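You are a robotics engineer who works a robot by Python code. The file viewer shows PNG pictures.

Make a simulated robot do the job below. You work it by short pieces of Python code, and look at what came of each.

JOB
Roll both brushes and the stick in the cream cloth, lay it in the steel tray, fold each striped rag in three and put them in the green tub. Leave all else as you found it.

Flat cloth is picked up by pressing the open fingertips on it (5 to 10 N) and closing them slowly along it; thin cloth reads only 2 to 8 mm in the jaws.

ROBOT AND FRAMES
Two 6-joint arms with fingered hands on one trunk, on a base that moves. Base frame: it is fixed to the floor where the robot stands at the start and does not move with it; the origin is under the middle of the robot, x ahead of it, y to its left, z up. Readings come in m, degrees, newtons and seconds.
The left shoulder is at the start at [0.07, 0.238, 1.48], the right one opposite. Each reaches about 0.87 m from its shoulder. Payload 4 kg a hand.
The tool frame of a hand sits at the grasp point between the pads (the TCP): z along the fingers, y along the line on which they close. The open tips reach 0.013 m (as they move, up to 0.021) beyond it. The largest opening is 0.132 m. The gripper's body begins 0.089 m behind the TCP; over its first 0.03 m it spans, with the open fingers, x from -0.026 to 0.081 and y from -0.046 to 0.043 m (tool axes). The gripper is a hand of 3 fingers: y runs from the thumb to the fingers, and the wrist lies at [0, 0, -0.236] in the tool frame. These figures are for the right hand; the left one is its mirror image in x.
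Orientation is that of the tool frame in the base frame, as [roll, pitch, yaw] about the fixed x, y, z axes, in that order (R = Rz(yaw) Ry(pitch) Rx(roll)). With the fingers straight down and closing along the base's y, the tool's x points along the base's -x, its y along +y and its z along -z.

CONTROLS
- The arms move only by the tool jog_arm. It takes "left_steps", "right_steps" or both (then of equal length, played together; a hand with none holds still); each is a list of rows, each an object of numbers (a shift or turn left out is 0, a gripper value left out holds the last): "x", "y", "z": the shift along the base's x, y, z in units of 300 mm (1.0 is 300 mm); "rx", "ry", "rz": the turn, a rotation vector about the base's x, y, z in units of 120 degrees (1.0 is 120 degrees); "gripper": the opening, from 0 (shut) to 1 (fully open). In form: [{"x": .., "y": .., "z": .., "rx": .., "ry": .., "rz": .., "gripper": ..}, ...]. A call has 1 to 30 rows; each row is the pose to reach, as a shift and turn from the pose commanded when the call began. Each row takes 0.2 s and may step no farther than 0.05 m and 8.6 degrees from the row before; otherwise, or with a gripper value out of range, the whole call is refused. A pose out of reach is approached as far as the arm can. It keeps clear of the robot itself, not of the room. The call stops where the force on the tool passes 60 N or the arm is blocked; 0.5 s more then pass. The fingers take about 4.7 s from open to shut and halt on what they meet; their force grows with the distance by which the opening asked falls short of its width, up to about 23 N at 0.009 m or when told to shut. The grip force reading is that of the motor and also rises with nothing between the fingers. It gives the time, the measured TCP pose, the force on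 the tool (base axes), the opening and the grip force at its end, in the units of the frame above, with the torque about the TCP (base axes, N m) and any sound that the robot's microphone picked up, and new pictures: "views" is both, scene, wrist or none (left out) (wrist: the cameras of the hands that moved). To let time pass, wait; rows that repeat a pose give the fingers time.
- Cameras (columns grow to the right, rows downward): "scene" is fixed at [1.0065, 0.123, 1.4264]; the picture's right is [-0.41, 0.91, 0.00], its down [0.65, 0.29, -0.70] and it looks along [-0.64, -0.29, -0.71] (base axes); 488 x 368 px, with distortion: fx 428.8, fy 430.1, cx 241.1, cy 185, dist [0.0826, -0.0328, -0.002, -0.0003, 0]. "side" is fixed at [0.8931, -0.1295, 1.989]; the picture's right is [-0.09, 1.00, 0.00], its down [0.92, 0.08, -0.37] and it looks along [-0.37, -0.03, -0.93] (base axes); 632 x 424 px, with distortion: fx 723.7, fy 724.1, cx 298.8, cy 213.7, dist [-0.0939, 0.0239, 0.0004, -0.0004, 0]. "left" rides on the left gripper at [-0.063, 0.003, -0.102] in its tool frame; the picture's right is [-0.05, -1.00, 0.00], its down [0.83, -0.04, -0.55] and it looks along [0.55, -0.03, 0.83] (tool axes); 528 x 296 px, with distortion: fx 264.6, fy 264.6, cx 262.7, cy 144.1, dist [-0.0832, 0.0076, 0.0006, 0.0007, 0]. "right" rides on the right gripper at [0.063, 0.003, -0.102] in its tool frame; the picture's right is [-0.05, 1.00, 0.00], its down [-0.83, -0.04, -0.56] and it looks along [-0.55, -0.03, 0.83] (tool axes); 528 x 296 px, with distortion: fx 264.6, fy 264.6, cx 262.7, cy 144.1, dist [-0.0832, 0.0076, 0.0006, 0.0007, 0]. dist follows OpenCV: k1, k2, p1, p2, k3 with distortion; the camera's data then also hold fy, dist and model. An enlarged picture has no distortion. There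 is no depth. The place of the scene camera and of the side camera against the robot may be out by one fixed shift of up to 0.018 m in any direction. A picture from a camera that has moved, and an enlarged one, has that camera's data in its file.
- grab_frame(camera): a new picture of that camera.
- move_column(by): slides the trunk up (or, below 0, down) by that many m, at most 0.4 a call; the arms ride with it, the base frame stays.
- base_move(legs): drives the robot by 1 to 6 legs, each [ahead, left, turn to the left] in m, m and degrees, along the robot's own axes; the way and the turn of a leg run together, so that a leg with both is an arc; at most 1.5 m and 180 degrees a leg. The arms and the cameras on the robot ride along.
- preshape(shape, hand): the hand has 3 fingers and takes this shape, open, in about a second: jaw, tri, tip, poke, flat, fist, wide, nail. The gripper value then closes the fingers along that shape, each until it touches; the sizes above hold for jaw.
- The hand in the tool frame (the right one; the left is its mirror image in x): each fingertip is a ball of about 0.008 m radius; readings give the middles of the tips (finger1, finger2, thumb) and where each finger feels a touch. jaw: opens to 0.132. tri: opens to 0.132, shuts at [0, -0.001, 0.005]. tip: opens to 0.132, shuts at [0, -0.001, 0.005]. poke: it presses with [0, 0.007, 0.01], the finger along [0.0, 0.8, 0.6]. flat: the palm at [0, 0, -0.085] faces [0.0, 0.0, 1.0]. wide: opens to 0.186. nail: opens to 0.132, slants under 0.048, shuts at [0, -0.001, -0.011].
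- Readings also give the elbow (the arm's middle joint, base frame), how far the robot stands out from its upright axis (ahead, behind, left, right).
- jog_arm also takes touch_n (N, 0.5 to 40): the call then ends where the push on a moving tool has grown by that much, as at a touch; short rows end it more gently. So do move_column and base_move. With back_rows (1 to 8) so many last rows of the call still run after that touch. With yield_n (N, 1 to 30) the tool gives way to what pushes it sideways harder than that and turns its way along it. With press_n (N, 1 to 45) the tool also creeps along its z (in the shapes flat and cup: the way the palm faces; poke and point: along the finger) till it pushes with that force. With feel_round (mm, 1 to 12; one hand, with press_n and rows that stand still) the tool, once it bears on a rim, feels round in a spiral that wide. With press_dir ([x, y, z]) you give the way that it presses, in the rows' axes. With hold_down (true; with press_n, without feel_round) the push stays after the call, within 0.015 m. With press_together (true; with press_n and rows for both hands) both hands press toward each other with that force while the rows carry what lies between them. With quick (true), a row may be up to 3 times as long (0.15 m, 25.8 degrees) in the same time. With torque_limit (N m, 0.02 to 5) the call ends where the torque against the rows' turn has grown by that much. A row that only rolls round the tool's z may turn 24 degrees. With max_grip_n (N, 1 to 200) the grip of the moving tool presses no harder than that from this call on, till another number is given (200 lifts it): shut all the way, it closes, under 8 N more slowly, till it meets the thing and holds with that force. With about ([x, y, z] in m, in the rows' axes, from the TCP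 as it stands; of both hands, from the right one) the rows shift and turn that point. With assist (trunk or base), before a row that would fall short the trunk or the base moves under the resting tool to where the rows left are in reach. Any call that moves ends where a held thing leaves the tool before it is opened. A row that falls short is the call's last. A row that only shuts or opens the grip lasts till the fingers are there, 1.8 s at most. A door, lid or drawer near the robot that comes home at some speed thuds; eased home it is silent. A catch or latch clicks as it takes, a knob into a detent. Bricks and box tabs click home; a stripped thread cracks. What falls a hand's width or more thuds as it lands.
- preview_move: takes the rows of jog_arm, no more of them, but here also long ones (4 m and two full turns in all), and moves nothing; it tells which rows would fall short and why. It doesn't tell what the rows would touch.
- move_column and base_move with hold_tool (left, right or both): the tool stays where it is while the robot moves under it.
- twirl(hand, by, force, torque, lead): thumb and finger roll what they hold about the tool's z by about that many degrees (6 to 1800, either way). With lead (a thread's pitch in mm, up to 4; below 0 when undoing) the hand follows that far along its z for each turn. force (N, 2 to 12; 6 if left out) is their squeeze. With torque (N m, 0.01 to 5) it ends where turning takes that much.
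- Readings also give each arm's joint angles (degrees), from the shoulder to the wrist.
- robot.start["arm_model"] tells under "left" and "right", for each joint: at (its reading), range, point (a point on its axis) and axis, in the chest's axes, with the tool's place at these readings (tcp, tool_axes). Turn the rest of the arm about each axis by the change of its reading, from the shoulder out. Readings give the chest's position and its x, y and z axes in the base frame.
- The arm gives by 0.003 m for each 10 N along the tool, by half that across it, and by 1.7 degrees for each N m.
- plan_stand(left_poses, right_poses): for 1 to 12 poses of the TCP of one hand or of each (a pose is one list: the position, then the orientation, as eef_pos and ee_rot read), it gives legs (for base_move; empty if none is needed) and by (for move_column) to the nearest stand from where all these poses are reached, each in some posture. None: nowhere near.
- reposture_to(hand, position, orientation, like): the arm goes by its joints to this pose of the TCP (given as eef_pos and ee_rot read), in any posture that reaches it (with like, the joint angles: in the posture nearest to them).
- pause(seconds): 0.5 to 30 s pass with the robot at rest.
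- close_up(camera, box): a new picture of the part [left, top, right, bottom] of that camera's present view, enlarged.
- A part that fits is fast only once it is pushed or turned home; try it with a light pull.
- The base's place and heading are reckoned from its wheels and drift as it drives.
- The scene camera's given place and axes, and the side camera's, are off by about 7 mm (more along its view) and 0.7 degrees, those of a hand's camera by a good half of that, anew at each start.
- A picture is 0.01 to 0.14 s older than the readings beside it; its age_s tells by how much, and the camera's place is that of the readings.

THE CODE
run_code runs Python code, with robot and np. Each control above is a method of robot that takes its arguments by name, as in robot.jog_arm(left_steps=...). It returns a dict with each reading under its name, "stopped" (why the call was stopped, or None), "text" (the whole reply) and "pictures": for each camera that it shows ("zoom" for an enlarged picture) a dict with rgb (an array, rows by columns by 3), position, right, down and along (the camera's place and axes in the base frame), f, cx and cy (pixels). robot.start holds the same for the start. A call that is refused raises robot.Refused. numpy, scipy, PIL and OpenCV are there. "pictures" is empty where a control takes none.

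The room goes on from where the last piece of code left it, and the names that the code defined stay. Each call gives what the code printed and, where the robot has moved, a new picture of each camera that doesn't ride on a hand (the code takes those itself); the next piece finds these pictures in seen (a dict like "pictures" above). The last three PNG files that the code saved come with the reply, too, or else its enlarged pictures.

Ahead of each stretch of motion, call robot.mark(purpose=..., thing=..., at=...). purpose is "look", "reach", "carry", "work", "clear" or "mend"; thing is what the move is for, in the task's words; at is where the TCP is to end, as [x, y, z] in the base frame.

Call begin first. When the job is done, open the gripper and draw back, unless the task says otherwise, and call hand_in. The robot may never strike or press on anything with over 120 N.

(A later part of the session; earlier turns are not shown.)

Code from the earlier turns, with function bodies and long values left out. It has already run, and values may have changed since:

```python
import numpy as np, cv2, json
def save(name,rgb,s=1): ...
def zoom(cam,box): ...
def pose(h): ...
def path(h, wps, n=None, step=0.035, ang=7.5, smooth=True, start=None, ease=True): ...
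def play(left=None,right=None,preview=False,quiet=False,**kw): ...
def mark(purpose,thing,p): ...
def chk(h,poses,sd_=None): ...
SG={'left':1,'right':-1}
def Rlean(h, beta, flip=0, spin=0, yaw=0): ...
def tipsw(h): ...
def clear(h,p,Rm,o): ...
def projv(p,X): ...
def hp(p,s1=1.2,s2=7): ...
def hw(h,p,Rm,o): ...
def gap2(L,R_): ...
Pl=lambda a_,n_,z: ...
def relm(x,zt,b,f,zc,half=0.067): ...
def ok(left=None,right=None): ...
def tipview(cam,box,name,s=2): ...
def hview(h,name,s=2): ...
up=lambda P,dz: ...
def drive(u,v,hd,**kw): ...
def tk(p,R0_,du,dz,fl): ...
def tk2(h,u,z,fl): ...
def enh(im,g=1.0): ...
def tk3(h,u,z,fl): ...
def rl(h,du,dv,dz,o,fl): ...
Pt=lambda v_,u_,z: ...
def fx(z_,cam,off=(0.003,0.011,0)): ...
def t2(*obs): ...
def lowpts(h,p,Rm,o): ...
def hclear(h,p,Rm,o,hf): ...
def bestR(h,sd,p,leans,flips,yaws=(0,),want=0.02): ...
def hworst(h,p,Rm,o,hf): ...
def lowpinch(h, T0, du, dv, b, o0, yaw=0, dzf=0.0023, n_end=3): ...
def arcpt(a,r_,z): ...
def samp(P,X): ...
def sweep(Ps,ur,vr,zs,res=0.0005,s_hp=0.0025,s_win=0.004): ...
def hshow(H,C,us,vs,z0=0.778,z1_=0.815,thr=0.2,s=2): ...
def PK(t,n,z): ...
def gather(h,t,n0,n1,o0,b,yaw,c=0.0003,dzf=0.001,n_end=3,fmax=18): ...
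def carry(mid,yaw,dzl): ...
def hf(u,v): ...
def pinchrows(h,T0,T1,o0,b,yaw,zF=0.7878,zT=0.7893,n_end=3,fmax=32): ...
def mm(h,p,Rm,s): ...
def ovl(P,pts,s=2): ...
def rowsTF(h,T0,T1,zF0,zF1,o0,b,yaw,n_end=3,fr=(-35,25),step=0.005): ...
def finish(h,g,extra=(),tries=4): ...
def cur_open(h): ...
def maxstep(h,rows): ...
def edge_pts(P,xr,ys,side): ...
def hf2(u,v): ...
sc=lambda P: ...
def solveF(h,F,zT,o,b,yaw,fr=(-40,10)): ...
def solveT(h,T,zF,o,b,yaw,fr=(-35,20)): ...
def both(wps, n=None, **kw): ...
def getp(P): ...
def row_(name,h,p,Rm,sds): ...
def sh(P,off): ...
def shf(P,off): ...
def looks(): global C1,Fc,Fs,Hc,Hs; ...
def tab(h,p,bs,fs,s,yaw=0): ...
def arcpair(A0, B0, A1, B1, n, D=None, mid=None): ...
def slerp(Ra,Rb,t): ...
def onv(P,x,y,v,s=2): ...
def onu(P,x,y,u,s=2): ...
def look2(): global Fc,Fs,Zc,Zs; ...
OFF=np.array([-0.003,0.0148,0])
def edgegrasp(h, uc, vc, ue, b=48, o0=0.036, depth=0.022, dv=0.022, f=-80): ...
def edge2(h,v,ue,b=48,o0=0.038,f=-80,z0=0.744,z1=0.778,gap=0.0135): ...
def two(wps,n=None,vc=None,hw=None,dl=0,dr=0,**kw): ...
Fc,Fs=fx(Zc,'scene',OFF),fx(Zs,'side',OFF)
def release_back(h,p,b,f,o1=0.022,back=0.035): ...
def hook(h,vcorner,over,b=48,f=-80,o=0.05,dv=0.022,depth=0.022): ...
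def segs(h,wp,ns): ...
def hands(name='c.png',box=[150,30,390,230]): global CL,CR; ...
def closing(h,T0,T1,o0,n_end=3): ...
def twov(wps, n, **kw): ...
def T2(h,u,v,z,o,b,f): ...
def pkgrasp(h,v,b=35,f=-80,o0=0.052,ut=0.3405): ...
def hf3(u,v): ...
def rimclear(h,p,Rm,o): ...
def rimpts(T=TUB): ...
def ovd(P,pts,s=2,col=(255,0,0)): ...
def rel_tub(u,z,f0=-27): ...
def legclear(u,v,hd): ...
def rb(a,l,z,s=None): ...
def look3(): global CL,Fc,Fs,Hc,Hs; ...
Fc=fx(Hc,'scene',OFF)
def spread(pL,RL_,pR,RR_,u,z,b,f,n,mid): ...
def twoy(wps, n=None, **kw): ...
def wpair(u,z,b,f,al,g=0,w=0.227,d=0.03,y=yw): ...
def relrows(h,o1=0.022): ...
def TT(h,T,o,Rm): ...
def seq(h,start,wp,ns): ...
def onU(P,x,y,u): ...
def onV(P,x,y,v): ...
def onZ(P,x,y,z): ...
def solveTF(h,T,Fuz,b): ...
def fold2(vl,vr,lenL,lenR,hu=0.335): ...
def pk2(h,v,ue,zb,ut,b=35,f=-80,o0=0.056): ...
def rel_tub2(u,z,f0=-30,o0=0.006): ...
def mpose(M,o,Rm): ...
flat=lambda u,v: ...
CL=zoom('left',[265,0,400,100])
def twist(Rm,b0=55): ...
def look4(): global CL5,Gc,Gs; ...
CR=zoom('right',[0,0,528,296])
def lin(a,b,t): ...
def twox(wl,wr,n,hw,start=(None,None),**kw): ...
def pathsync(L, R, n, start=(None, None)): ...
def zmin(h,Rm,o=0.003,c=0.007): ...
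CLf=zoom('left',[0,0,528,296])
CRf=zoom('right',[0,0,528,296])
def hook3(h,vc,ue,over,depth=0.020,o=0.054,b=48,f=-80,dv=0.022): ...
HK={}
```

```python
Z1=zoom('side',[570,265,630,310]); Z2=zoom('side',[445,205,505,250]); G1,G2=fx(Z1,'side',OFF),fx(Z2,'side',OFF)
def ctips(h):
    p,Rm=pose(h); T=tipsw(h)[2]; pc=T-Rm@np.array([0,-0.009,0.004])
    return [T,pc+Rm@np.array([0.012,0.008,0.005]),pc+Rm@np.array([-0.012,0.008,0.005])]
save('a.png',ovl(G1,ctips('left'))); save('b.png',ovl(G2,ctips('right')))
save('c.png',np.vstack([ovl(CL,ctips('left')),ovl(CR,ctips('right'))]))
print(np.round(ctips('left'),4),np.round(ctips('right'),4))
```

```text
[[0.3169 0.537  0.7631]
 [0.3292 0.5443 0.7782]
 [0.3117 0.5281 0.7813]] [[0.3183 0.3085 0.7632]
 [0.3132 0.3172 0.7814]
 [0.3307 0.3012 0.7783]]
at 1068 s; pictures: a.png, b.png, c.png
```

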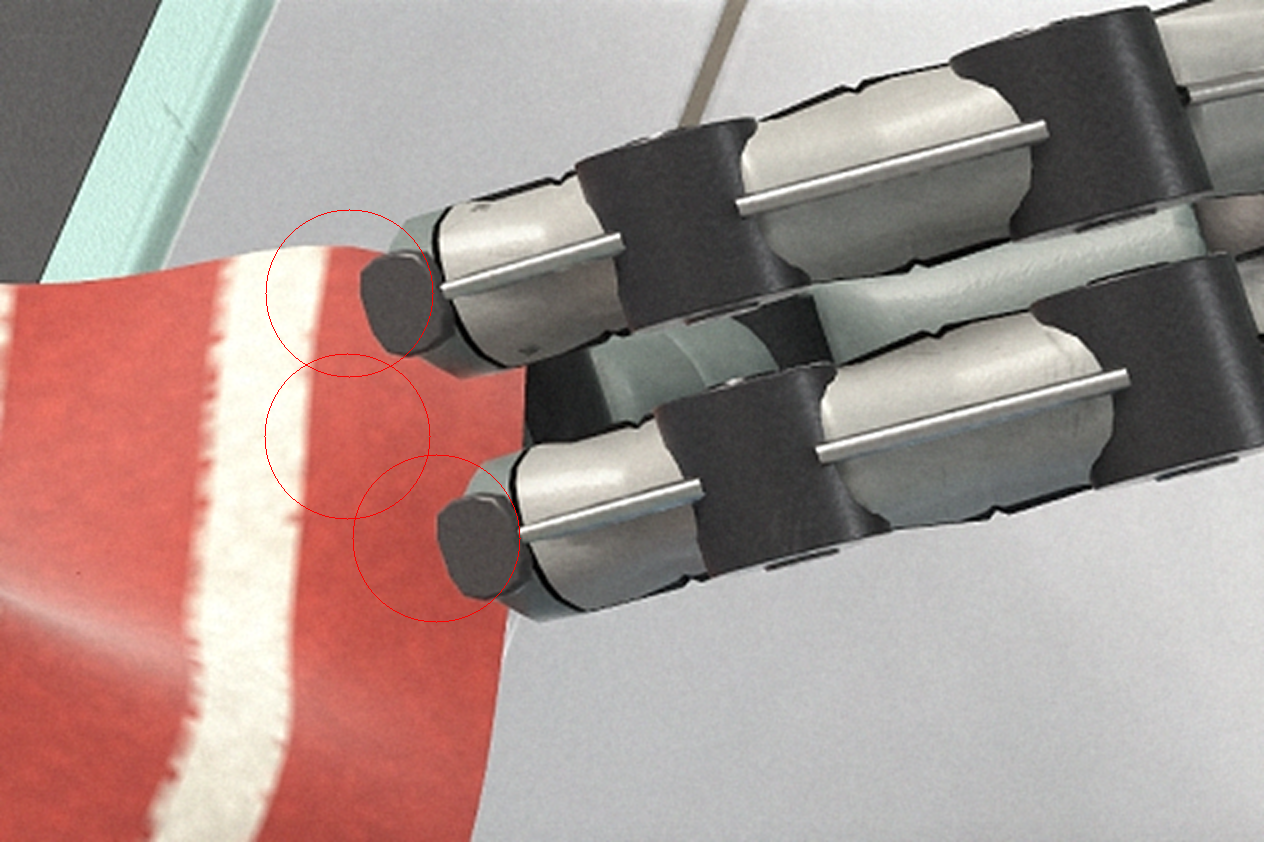

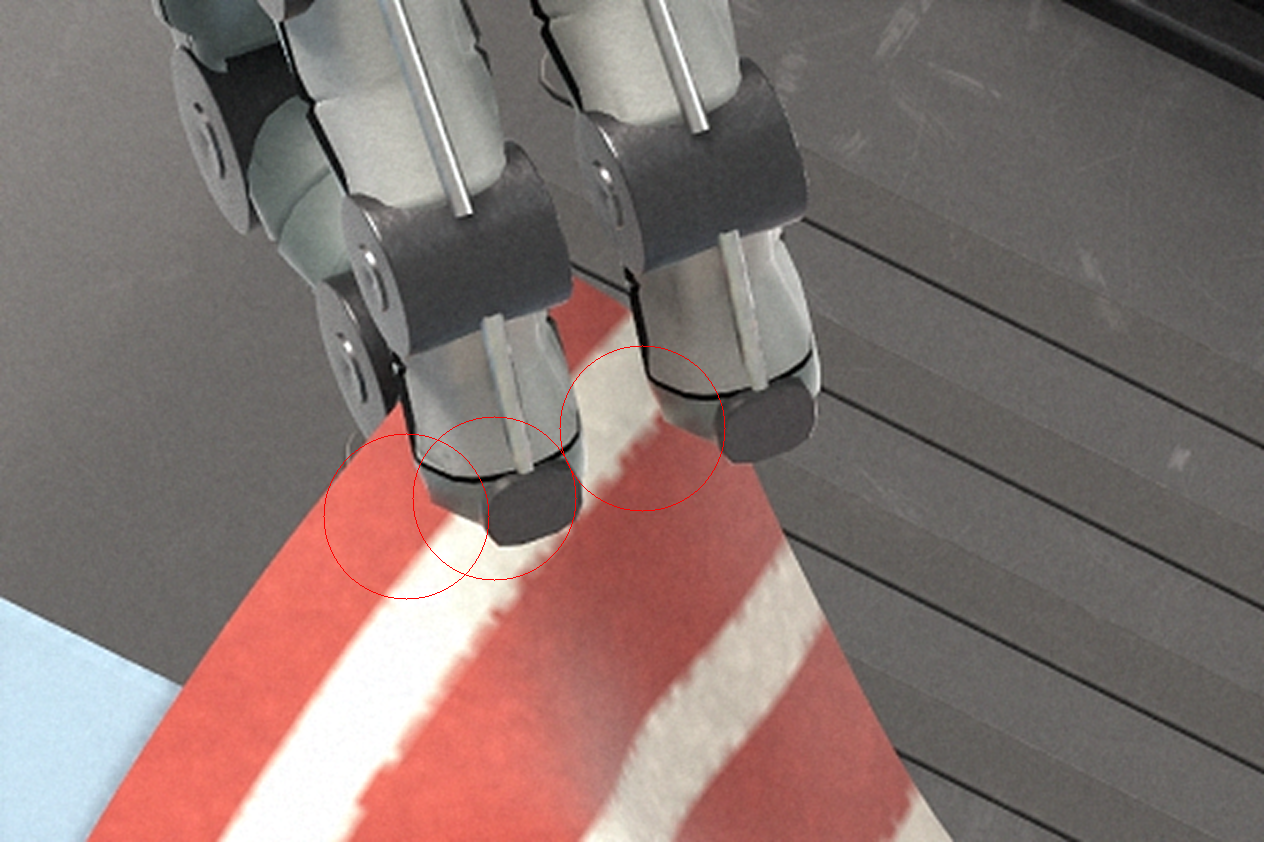

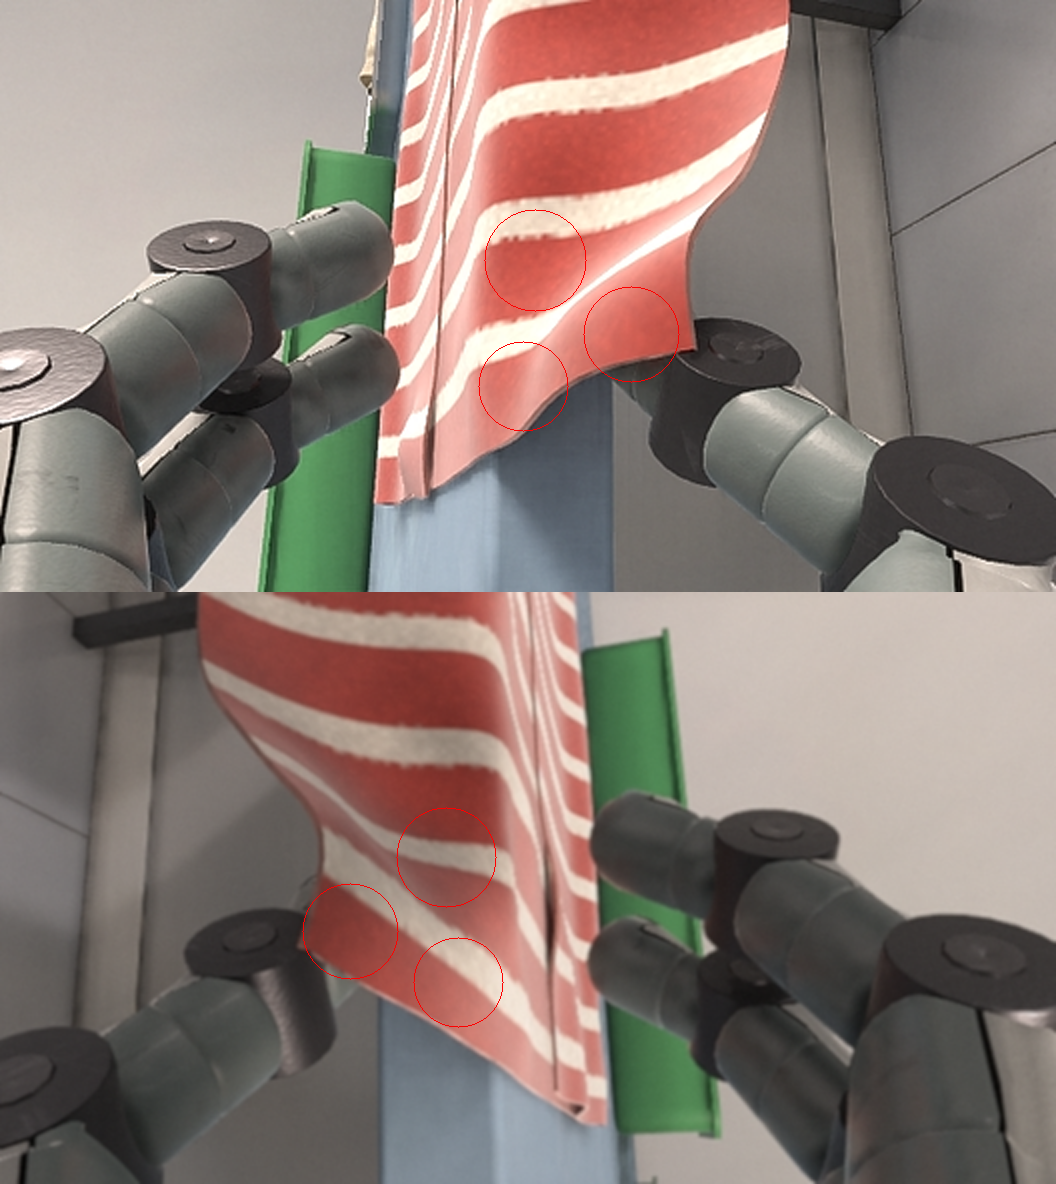

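```python
BL=[(np.array(p)+[0.002,-0.001,0],Rm_,g) for p,Rm_,g in HK['left'][1]]; BR=[(np.array(p)+[0.003,0.001,0],Rm_,g) for p,Rm_,g in HK['right'][1]]
r=play(BL,BR); hands('c.png',[150,20,400,220]); look2(); print(tipsw('left').round(4),tipsw('right').round(4))
```

```text
left uvz [0.3161 0.5384 0.7864] z [ 0.66 -0.75 -0.12] y [ 0.17 -0.    0.99] open 0.0028 gf 15.9 F [ 2.4 -0.   3.3] q [-31.6, 9.0, 0.0, 77.3, 124.7, -58.5, -131.3]
right uvz [0.3168 0.3064 0.7862] z [ 0.66  0.74 -0.12] y [0.17 0.   0.98] open 0.0068 gf 15.9 F [-2.2 -1.8 -0.4] q [-32.1, 6.0, 0.0, 78.2, 122.2, -57.2, -131.4]
t 1071.5 stopped None chest [0.027 0.411 1.34 ] base [0.1867, 0.3675, -23.3]
  | left joints allow a turn about the tool's z of: [40.0, -300.0]
  | right joints allow a turn about the tool's z of: [300.0, -40.0]
[[0.3102 0.5285 0.7941]
 [0.328  0.5437 0.7903]
 [0.317  0.5378 0.7827]] [[0.3119 0.3176 0.7969]
 [0.3287 0.301  0.7921]
 [0.3163 0.3082 0.7789]]
at 1072 s; pictures: scene, side, c.png, a.png, b.png
```

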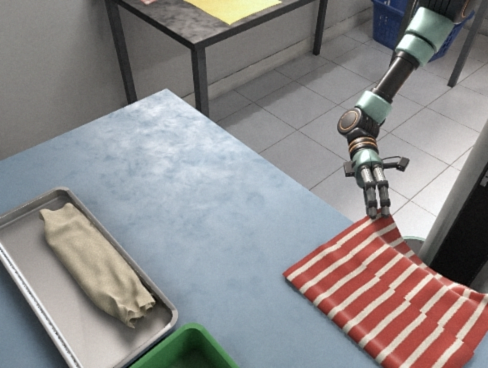

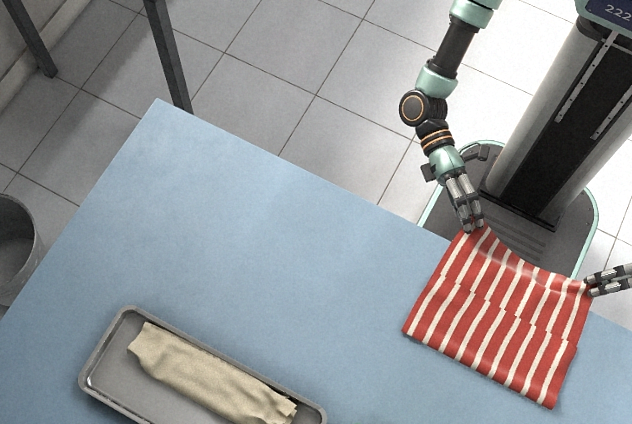

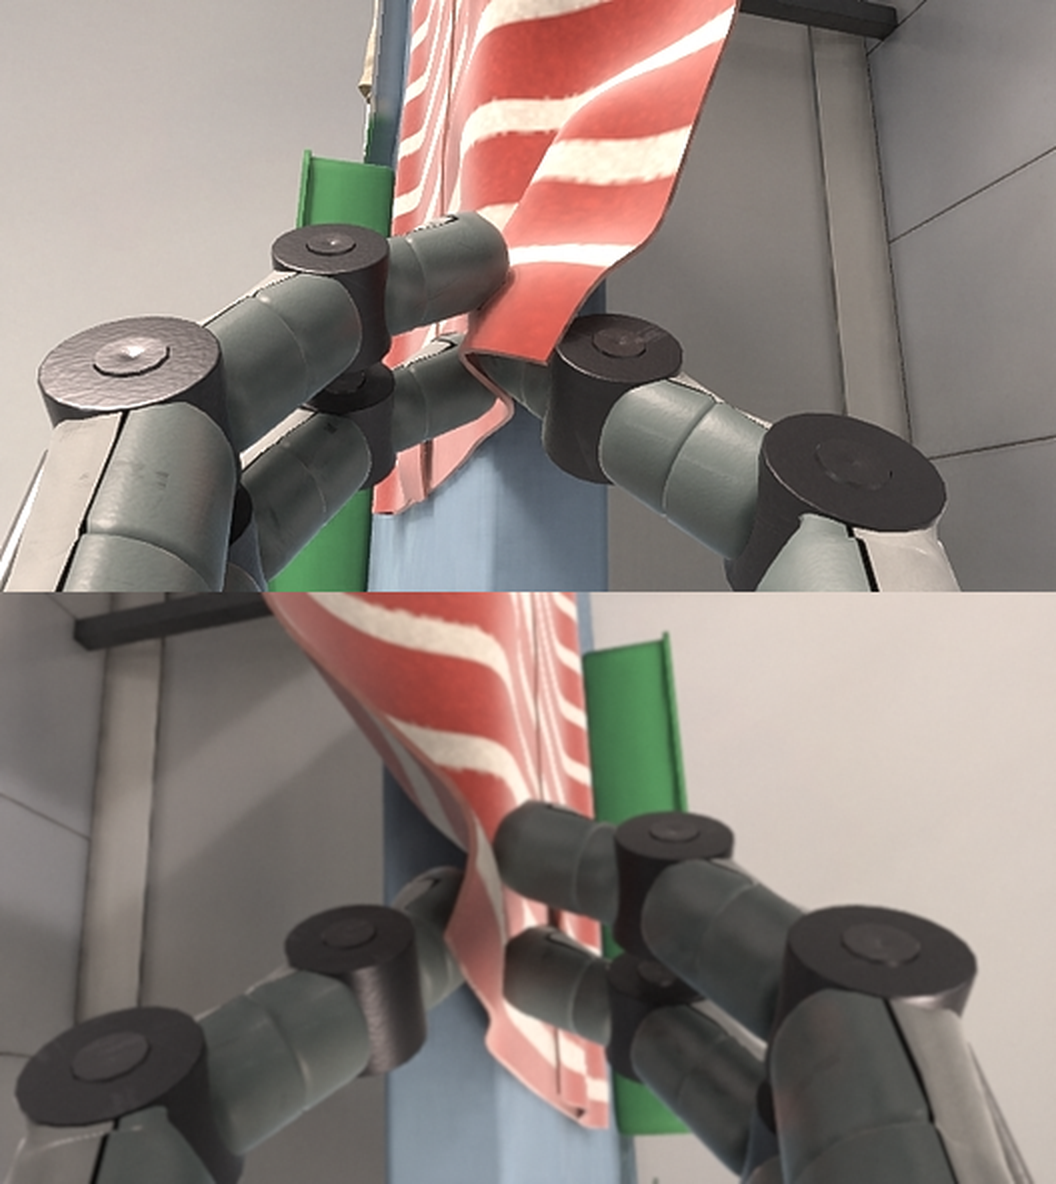

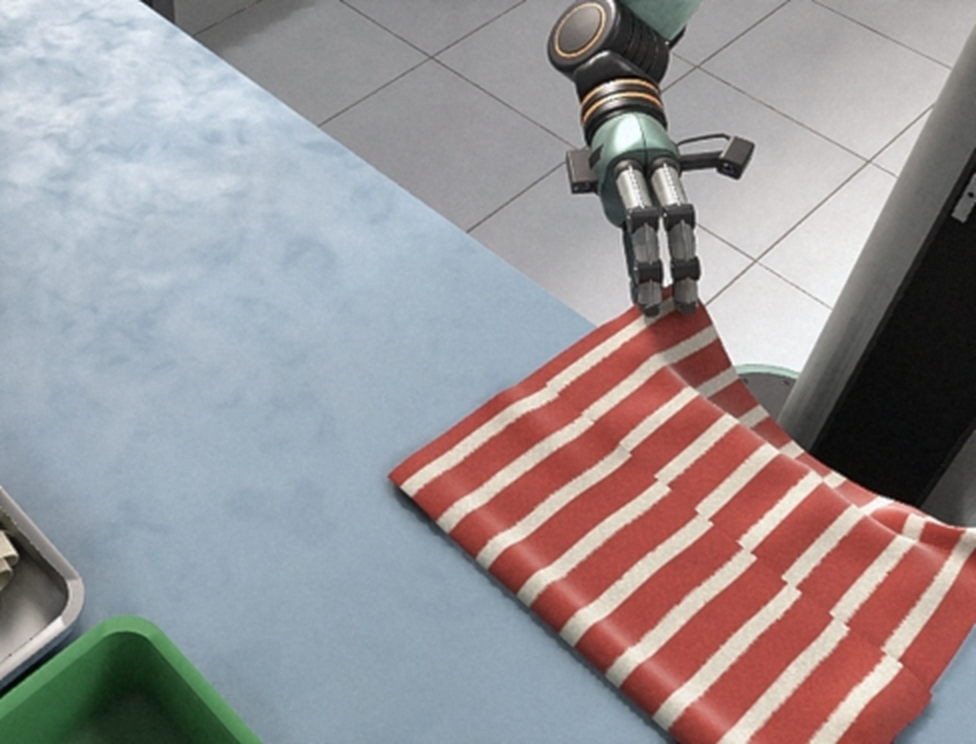

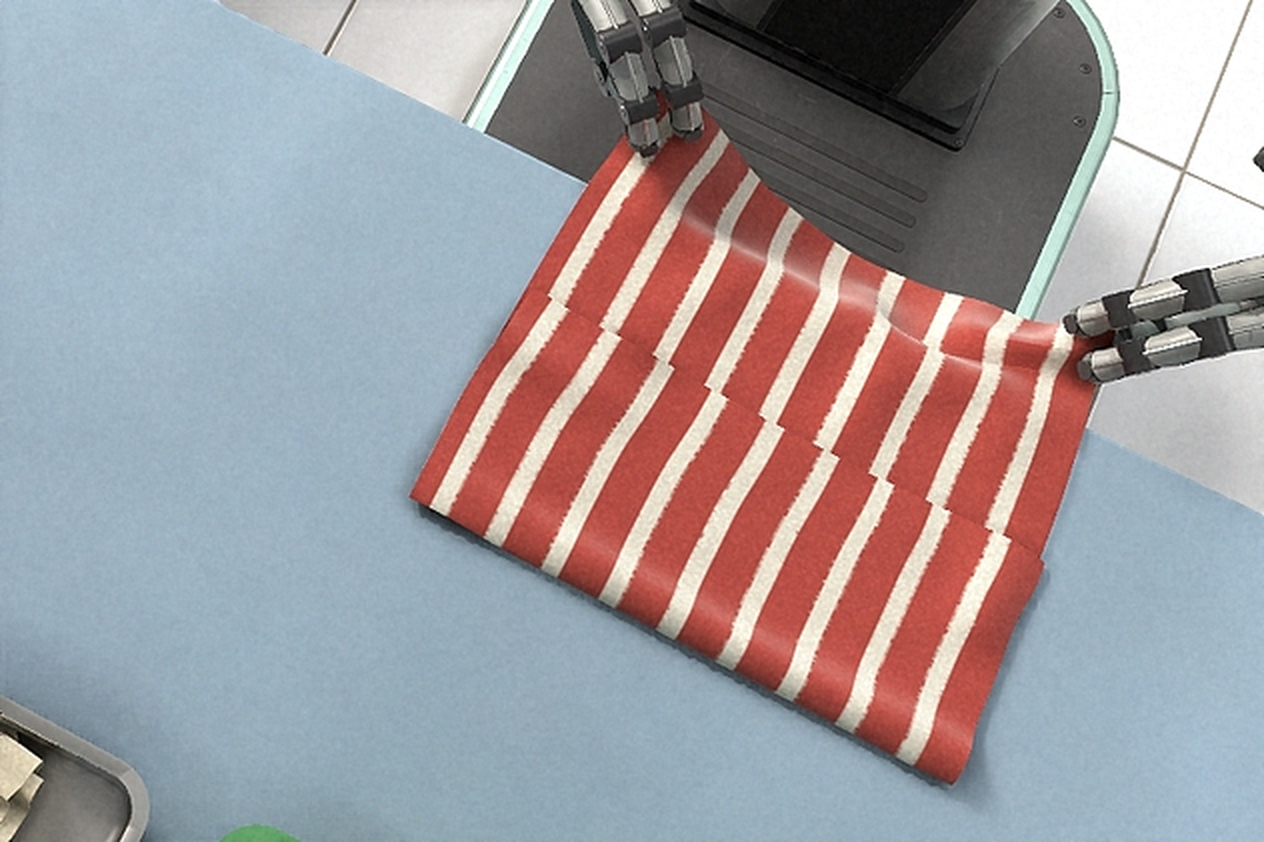

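```python
eL=onZ(Fs,1043,561,0.785); eR=onZ(Fs,522,290,0.785); print(eL,eR)
lenL=eL[0]-pose('left')[0][0]; lenR=eR[0]-pose('right')[0][0]; print(lenL,lenR)
F2=fold2(0.5405,0.304,lenL,lenR,0.337)
PL,PR=[path(h,[F2[h][0]],7) for h in('left','right')]
print(chk('left',PL),chk('right',PR),PL[-1][0],PR[-1][0])
mark('work','red striped rag (draw it to the edge for the second fold)',PL[-1][0])
r=play(PL,PR); hands('c.png',[120,0,430,230]); look2()
```

```text
[0.4305 0.5558 0.785 ] [0.4258 0.2839 0.785 ]
0.11437151910907939 0.10901578826399488
(0.087, 'sh', 6) (0.088, 'sh', 6) [0.22162848 0.5405     0.8       ] [0.22698421 0.304      0.8       ]
left uvz [0.2209 0.54   0.8001] z [ 0.65 -0.75 -0.12] y [0.19 0.   0.98] open 0.0028 gf 15.8 F [ 2.5 -0.1  3.3] q [-44.8, 10.2, 0.0, 83.1, 129.4, -61.2, -137.9]
right uvz [0.2266 0.3034 0.8002] z [ 0.65  0.75 -0.12] y [ 0.19 -0.01  0.98] open 0.0068 gf 16.2 F [-2.4 -1.8 -0.3] q [-44.5, 7.1, 0.0, 83.6, 126.7, -60.3, -137.5]
t 1073.5 stopped None chest [0.027 0.411 1.34 ] base [0.1867, 0.3675, -23.3]
  | left joints allow a turn about the tool's z of: [30.0, -310.0]
  | right joints allow a turn about the tool's z of: [310.0, -30.0]
at 1074 s; pictures: scene, side, c.png, a.png, b.png
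```

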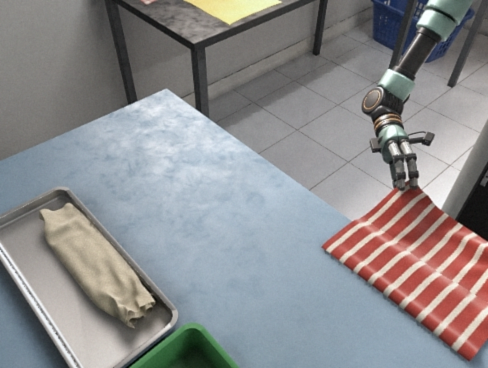

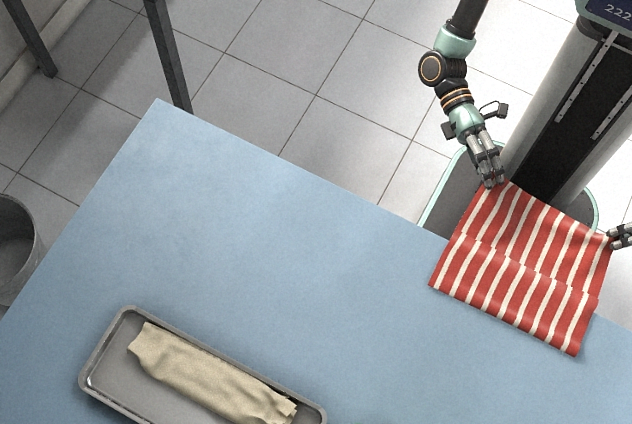

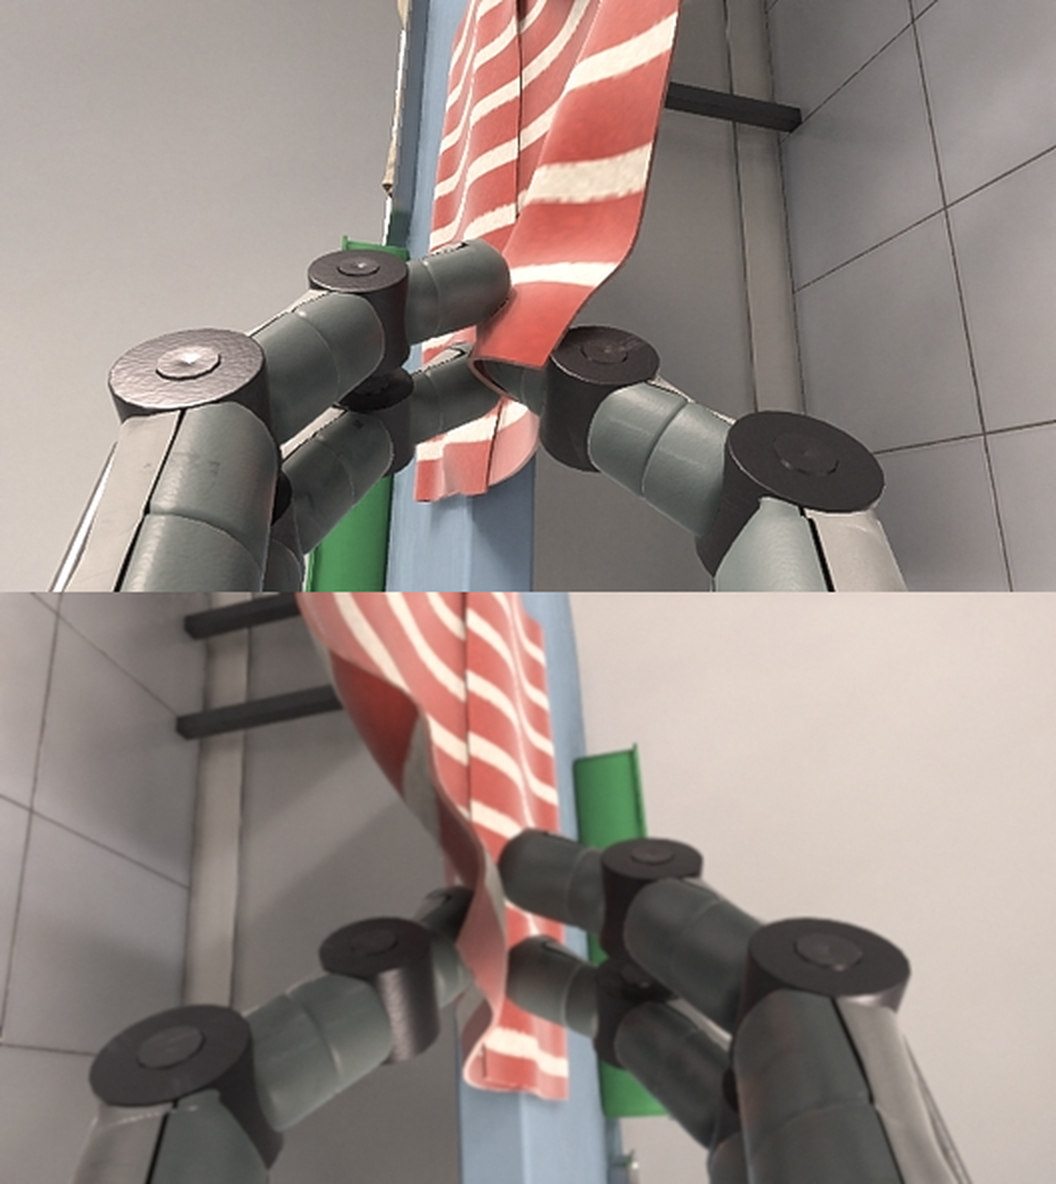

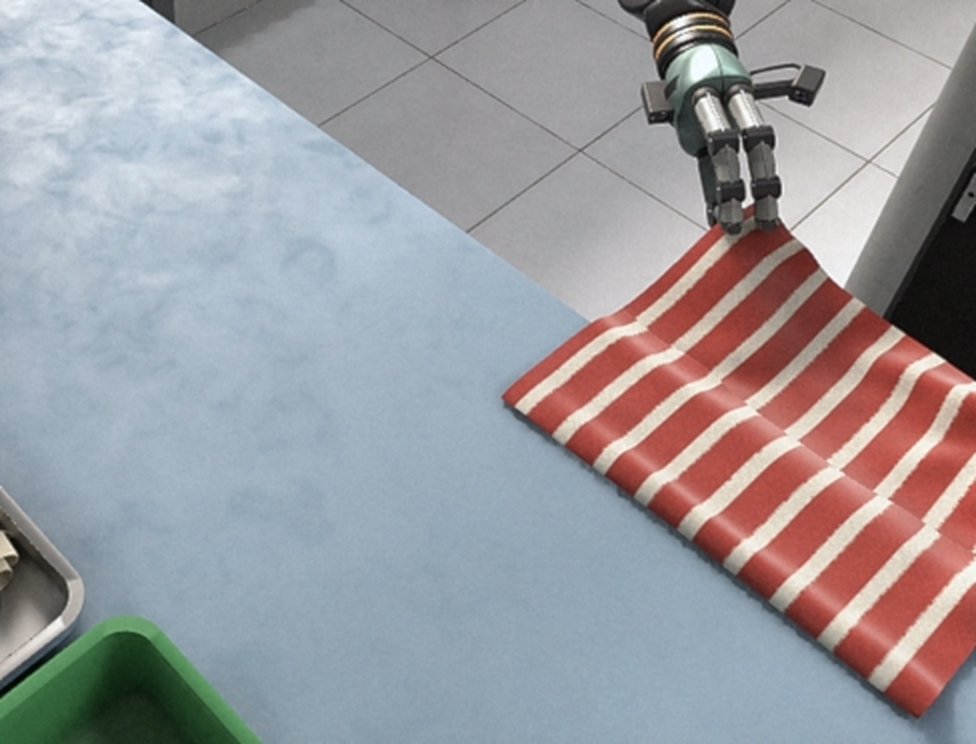

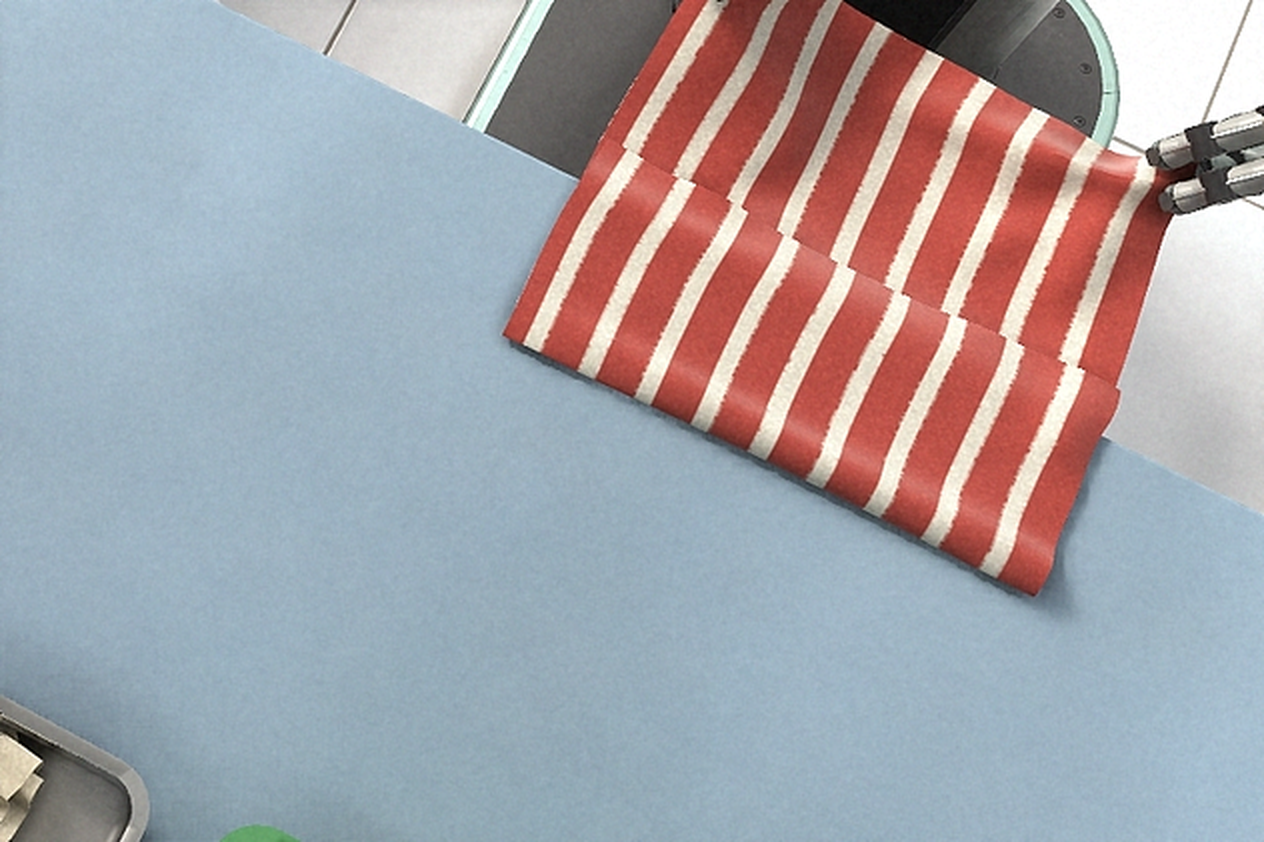

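```python
print('far fold',t2((Fs,503,333),(Fc,502,398)),t2((Fs,1037,597),(Fc,920,718)))
print('inner edge',t2((Fs,632,153),(Fc,641,324)),t2((Fs,844,266),(Fc,792,439)),t2((Fs,1014,342),(Fc,932,531)),onZ(Fs,1120,389,0.772))
F2=fold2(0.539,0.3035,lenL,lenR,0.329)
ns=[4,4,4,4,3]
FL,FR=segs('left',F2['left'][1:],ns),segs('right',F2['right'][1:],ns)
print(chk('left',FL),chk('right',FR),maxstep('left',FL),FL[-1][0],FR[-1][0])
print([round(clear('left',np.array(p)+[0.008,0,0],Rm,0.003)*1000) for p,Rm,g in FL])
```

```text
far fold (array([0.4483, 0.2848, 0.7787]), array([0.0003, 0.0003])) (array([0.4474, 0.5595, 0.7833]), array([0.0002, 0.0002]))
inner edge (array([0.3266, 0.3033, 0.7684]), array([0.0001, 0.0001])) (array([0.3307, 0.4208, 0.7658]), array([0.0006, 0.0006])) (array([0.3268, 0.5101, 0.765 ]), array([0.0002, 0.0002])) [0.3276 0.5628 0.772 ]
(0.022, 'wrist', 18) (0.024, 'wrist', 18) (0.016, 7.52) [0.41428916 0.539      0.823     ] [0.40839004 0.3035     0.823     ]
[110, 109, 110, 112, 106, 102, 100, 100, 92, 86, 82, 80, 72, 64, 56, 48, 37, 25, 13]
at 1074 s; pictures: none, as the robot has not moved
```

```python
F2=fold2(0.539,0.3035,lenL,lenR+0.002,0.328)
FL,FR=segs('left',F2['left'][1:],ns),segs('right',F2['right'][1:],ns)
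mark('work','red striped rag (second fold)',FL[-1][0])
r=play(FL,FR); hands('c.png',[120,0,430,230]); look2()
```

```text
left uvz [0.4143 0.5387 0.8226] z [-0.42 -0.81 -0.41] y [ 0.71 -0.   -0.71] open 0.0003 gf 16.5 F [0.5 1.5 3.3] q [18.0, 8.6, 0.0, 53.6, 62.9, -109.9, 19.2]
right uvz [0.4101 0.3036 0.8228] z [-0.41  0.81 -0.42] y [ 0.71  0.   -0.71] open 0.0068 gf 15.3 F [-0.9 -3.7  1.4] q [15.8, 7.0, 0.0, 57.1, 62.6, -109.0, 21.2]
t 1077.9 stopped None chest [0.03  0.411 1.34 ] base [0.1867, 0.3675, -23.3]
  | left joints allow a turn about the tool's z of: [190.0, -150.0]
  | right joints allow a turn about the tool's z of: [150.0, -190.0]
at 1078 s; pictures: scene, side, c.png, a.png, b.png
```

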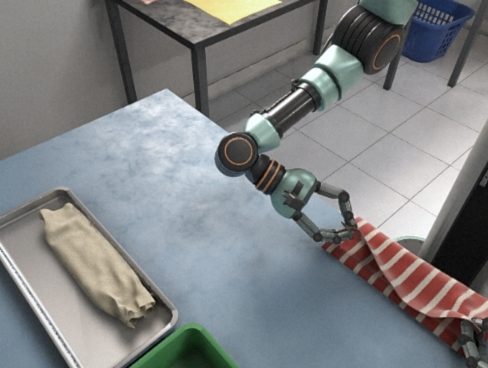

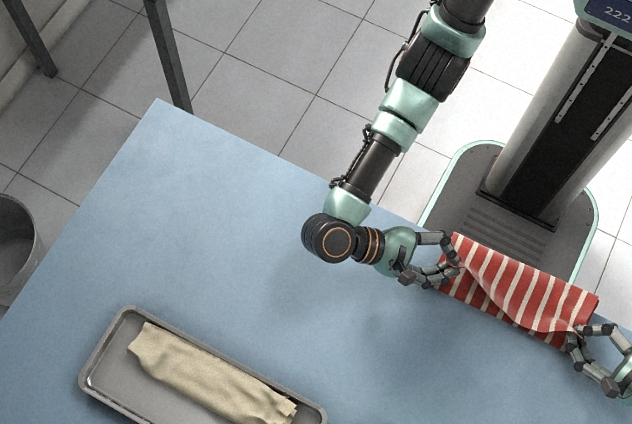

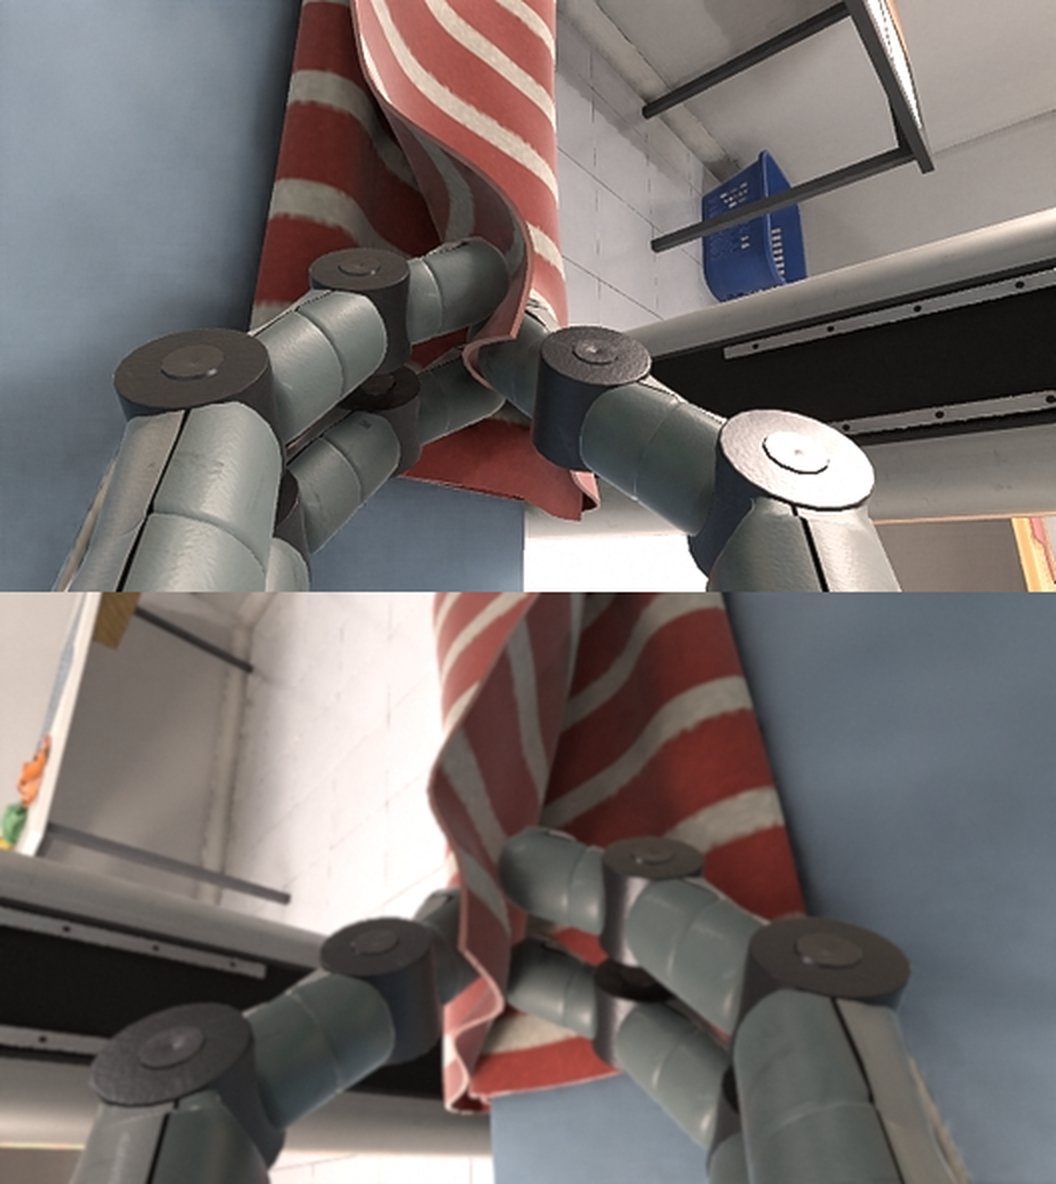

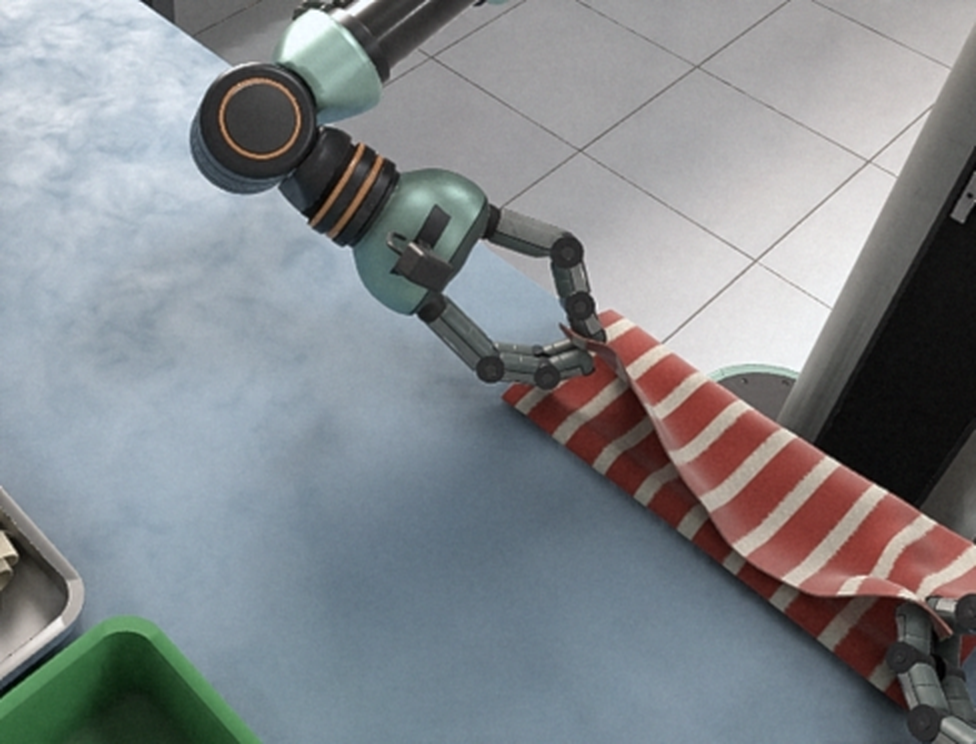

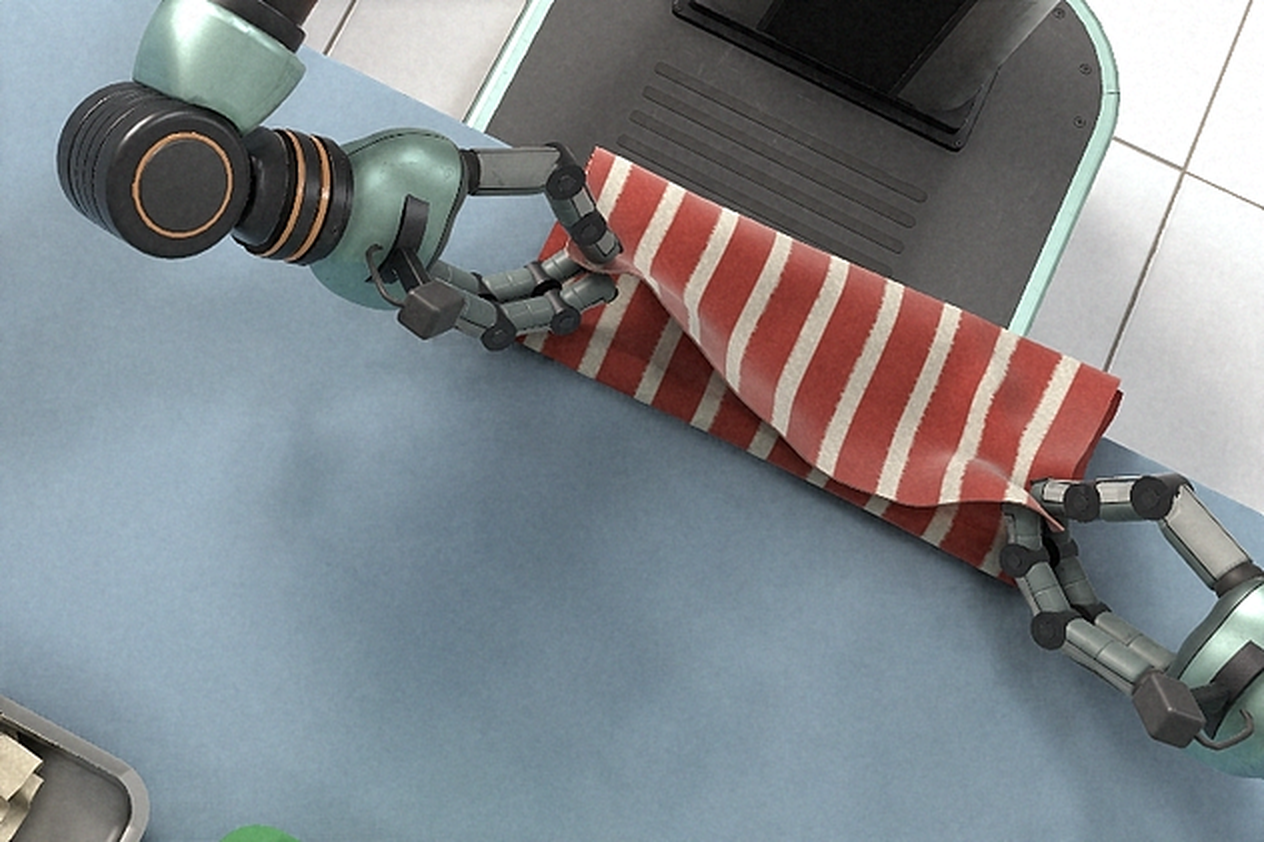

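```python
VC=0.4235
plan={}
for h in('left','right'):
    s=SG[h]; p,Rm=pose(h); M0=p-mpose(np.zeros(3),0,Rm)
    rows=[(mpose(M0+[0.0005*i,0,0],0.0056*i,Rm),Rm,0.0056*i/.132) for i in(1,2,3,4)]
    MM=lambda d,o,R_:(mpose(M0+d,o,R_),R_,o/.132)
    wp=[MM([0.014,s*0.012,0.001],0.03,Rm),MM([0.03,s*0.04,0.008],0.036,Rlean(h,54,40))]
    rows+=seq(h,rows[-1],wp,[2,2]); nA=len(rows)
    wp=[(np.array([0.405,VC+s*0.165,0.868]),Rlean(h,51,12),0.046/.132),(np.array([0.335,VC+s*0.15,0.865]),Rlean(h,45,-30),0.056/.132),(np.array([0.296,VC+s*0.118,0.822]),Rlean(h,39,-64),0.056/.132),T2(h,0.303,VC+s*0.099,0.74,0.056,36,-80)]
    rows+=seq(h,rows[-1],wp,[4,6,5,3]); plan[h]=rows
    print(h,M0.round(4),chk(h,rows),maxstep(h,rows),[round(clear(h,np.array(p)+[0.008,0,0],Rm_,g*.132)*1000) for p,Rm_,g in rows])
    print([ (round((p+R_@np.array([0,-0.009-g*.066,0.004]))[0],3),round((p+R_@np.array([0,-0.009-g*.066,0.004]))[2],3)) for p,R_,g in rows[-9:]])
```

```text
left [0.4178 0.5346 0.8149] (0.015, 'wrist', 5) (0.0164, 7.07) [14, 15, 15, 16, 17, 18, 22, 26, 33, 42, 50, 60, 63, 66, 69, 68, 68, 70, 64, 60, 58, 58, 60, 53, 43, 33]
[(np.float64(0.304), np.float64(0.844)), (np.float64(0.299), np.float64(0.832)), (np.float64(0.295), np.float64(0.82)), (np.float64(0.29), np.float64(0.809)), (np.float64(0.286), np.float64(0.798)), (np.float64(0.283), np.float64(0.787)), (np.float64(0.289), np.float64(0.771)), (np.float64(0.296), np.float64(0.755)), (np.float64(0.303), np.float64(0.74))]
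right [0.4137 0.3076 0.8151] (0.018, 'wrist', 5) (0.0164, 7.07) [15, 15, 16, 16, 17, 18, 22, 26, 34, 42, 50, 60, 63, 66, 69, 68, 68, 70, 64, 60, 58, 58, 60, 53, 43, 33]
[(np.float64(0.304), np.float64(0.844)), (np.float64(0.299), np.float64(0.832)), (np.float64(0.295), np.float64(0.82)), (np.float64(0.29), np.float64(0.809)), (np.float64(0.286), np.float64(0.798)), (np.float64(0.283), np.float64(0.787)), (np.float64(0.289), np.float64(0.771)), (np.float64(0.296), np.float64(0.755)), (np.float64(0.303), np.float64(0.74))]
at 1078 s; pictures: none, as the robot has not moved
```

```python
mark('clear','red striped rag (let go of the second fold)',plan['left'][11][0])
r=play(plan['left'][:12],plan['right'][:12]); look2(); hands('c.png',[60,0,470,260])
```

```text
left uvz [0.4041 0.589  0.8684] z [-0.13 -0.78 -0.61] y [ 0.98 -0.   -0.21] open 0.0446 gf 0.0 F [0.6 1.  3.2] q [-1.6, 21.2, 0.0, 92.0, 73.1, -97.2, 9.8]
right uvz [0.4039 0.2587 0.8678] z [-0.13  0.78 -0.61] y [ 0.98  0.   -0.21] open 0.0459 gf 0.1 F [-1.3 -3.   1.1] q [-2.1, 17.7, 0.0, 93.7, 69.9, -97.4, 11.4]
t 1082.0 stopped None chest [0.029 0.411 1.34 ] base [0.1867, 0.3675, -23.3]
  | left joints allow a turn about the tool's z of: [180.0, -160.0]
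  | right joints allow a turn about the tool's z of: [160.0, -180.0]
at 1082 s; pictures: scene, side, a.png, b.png, c.png
```

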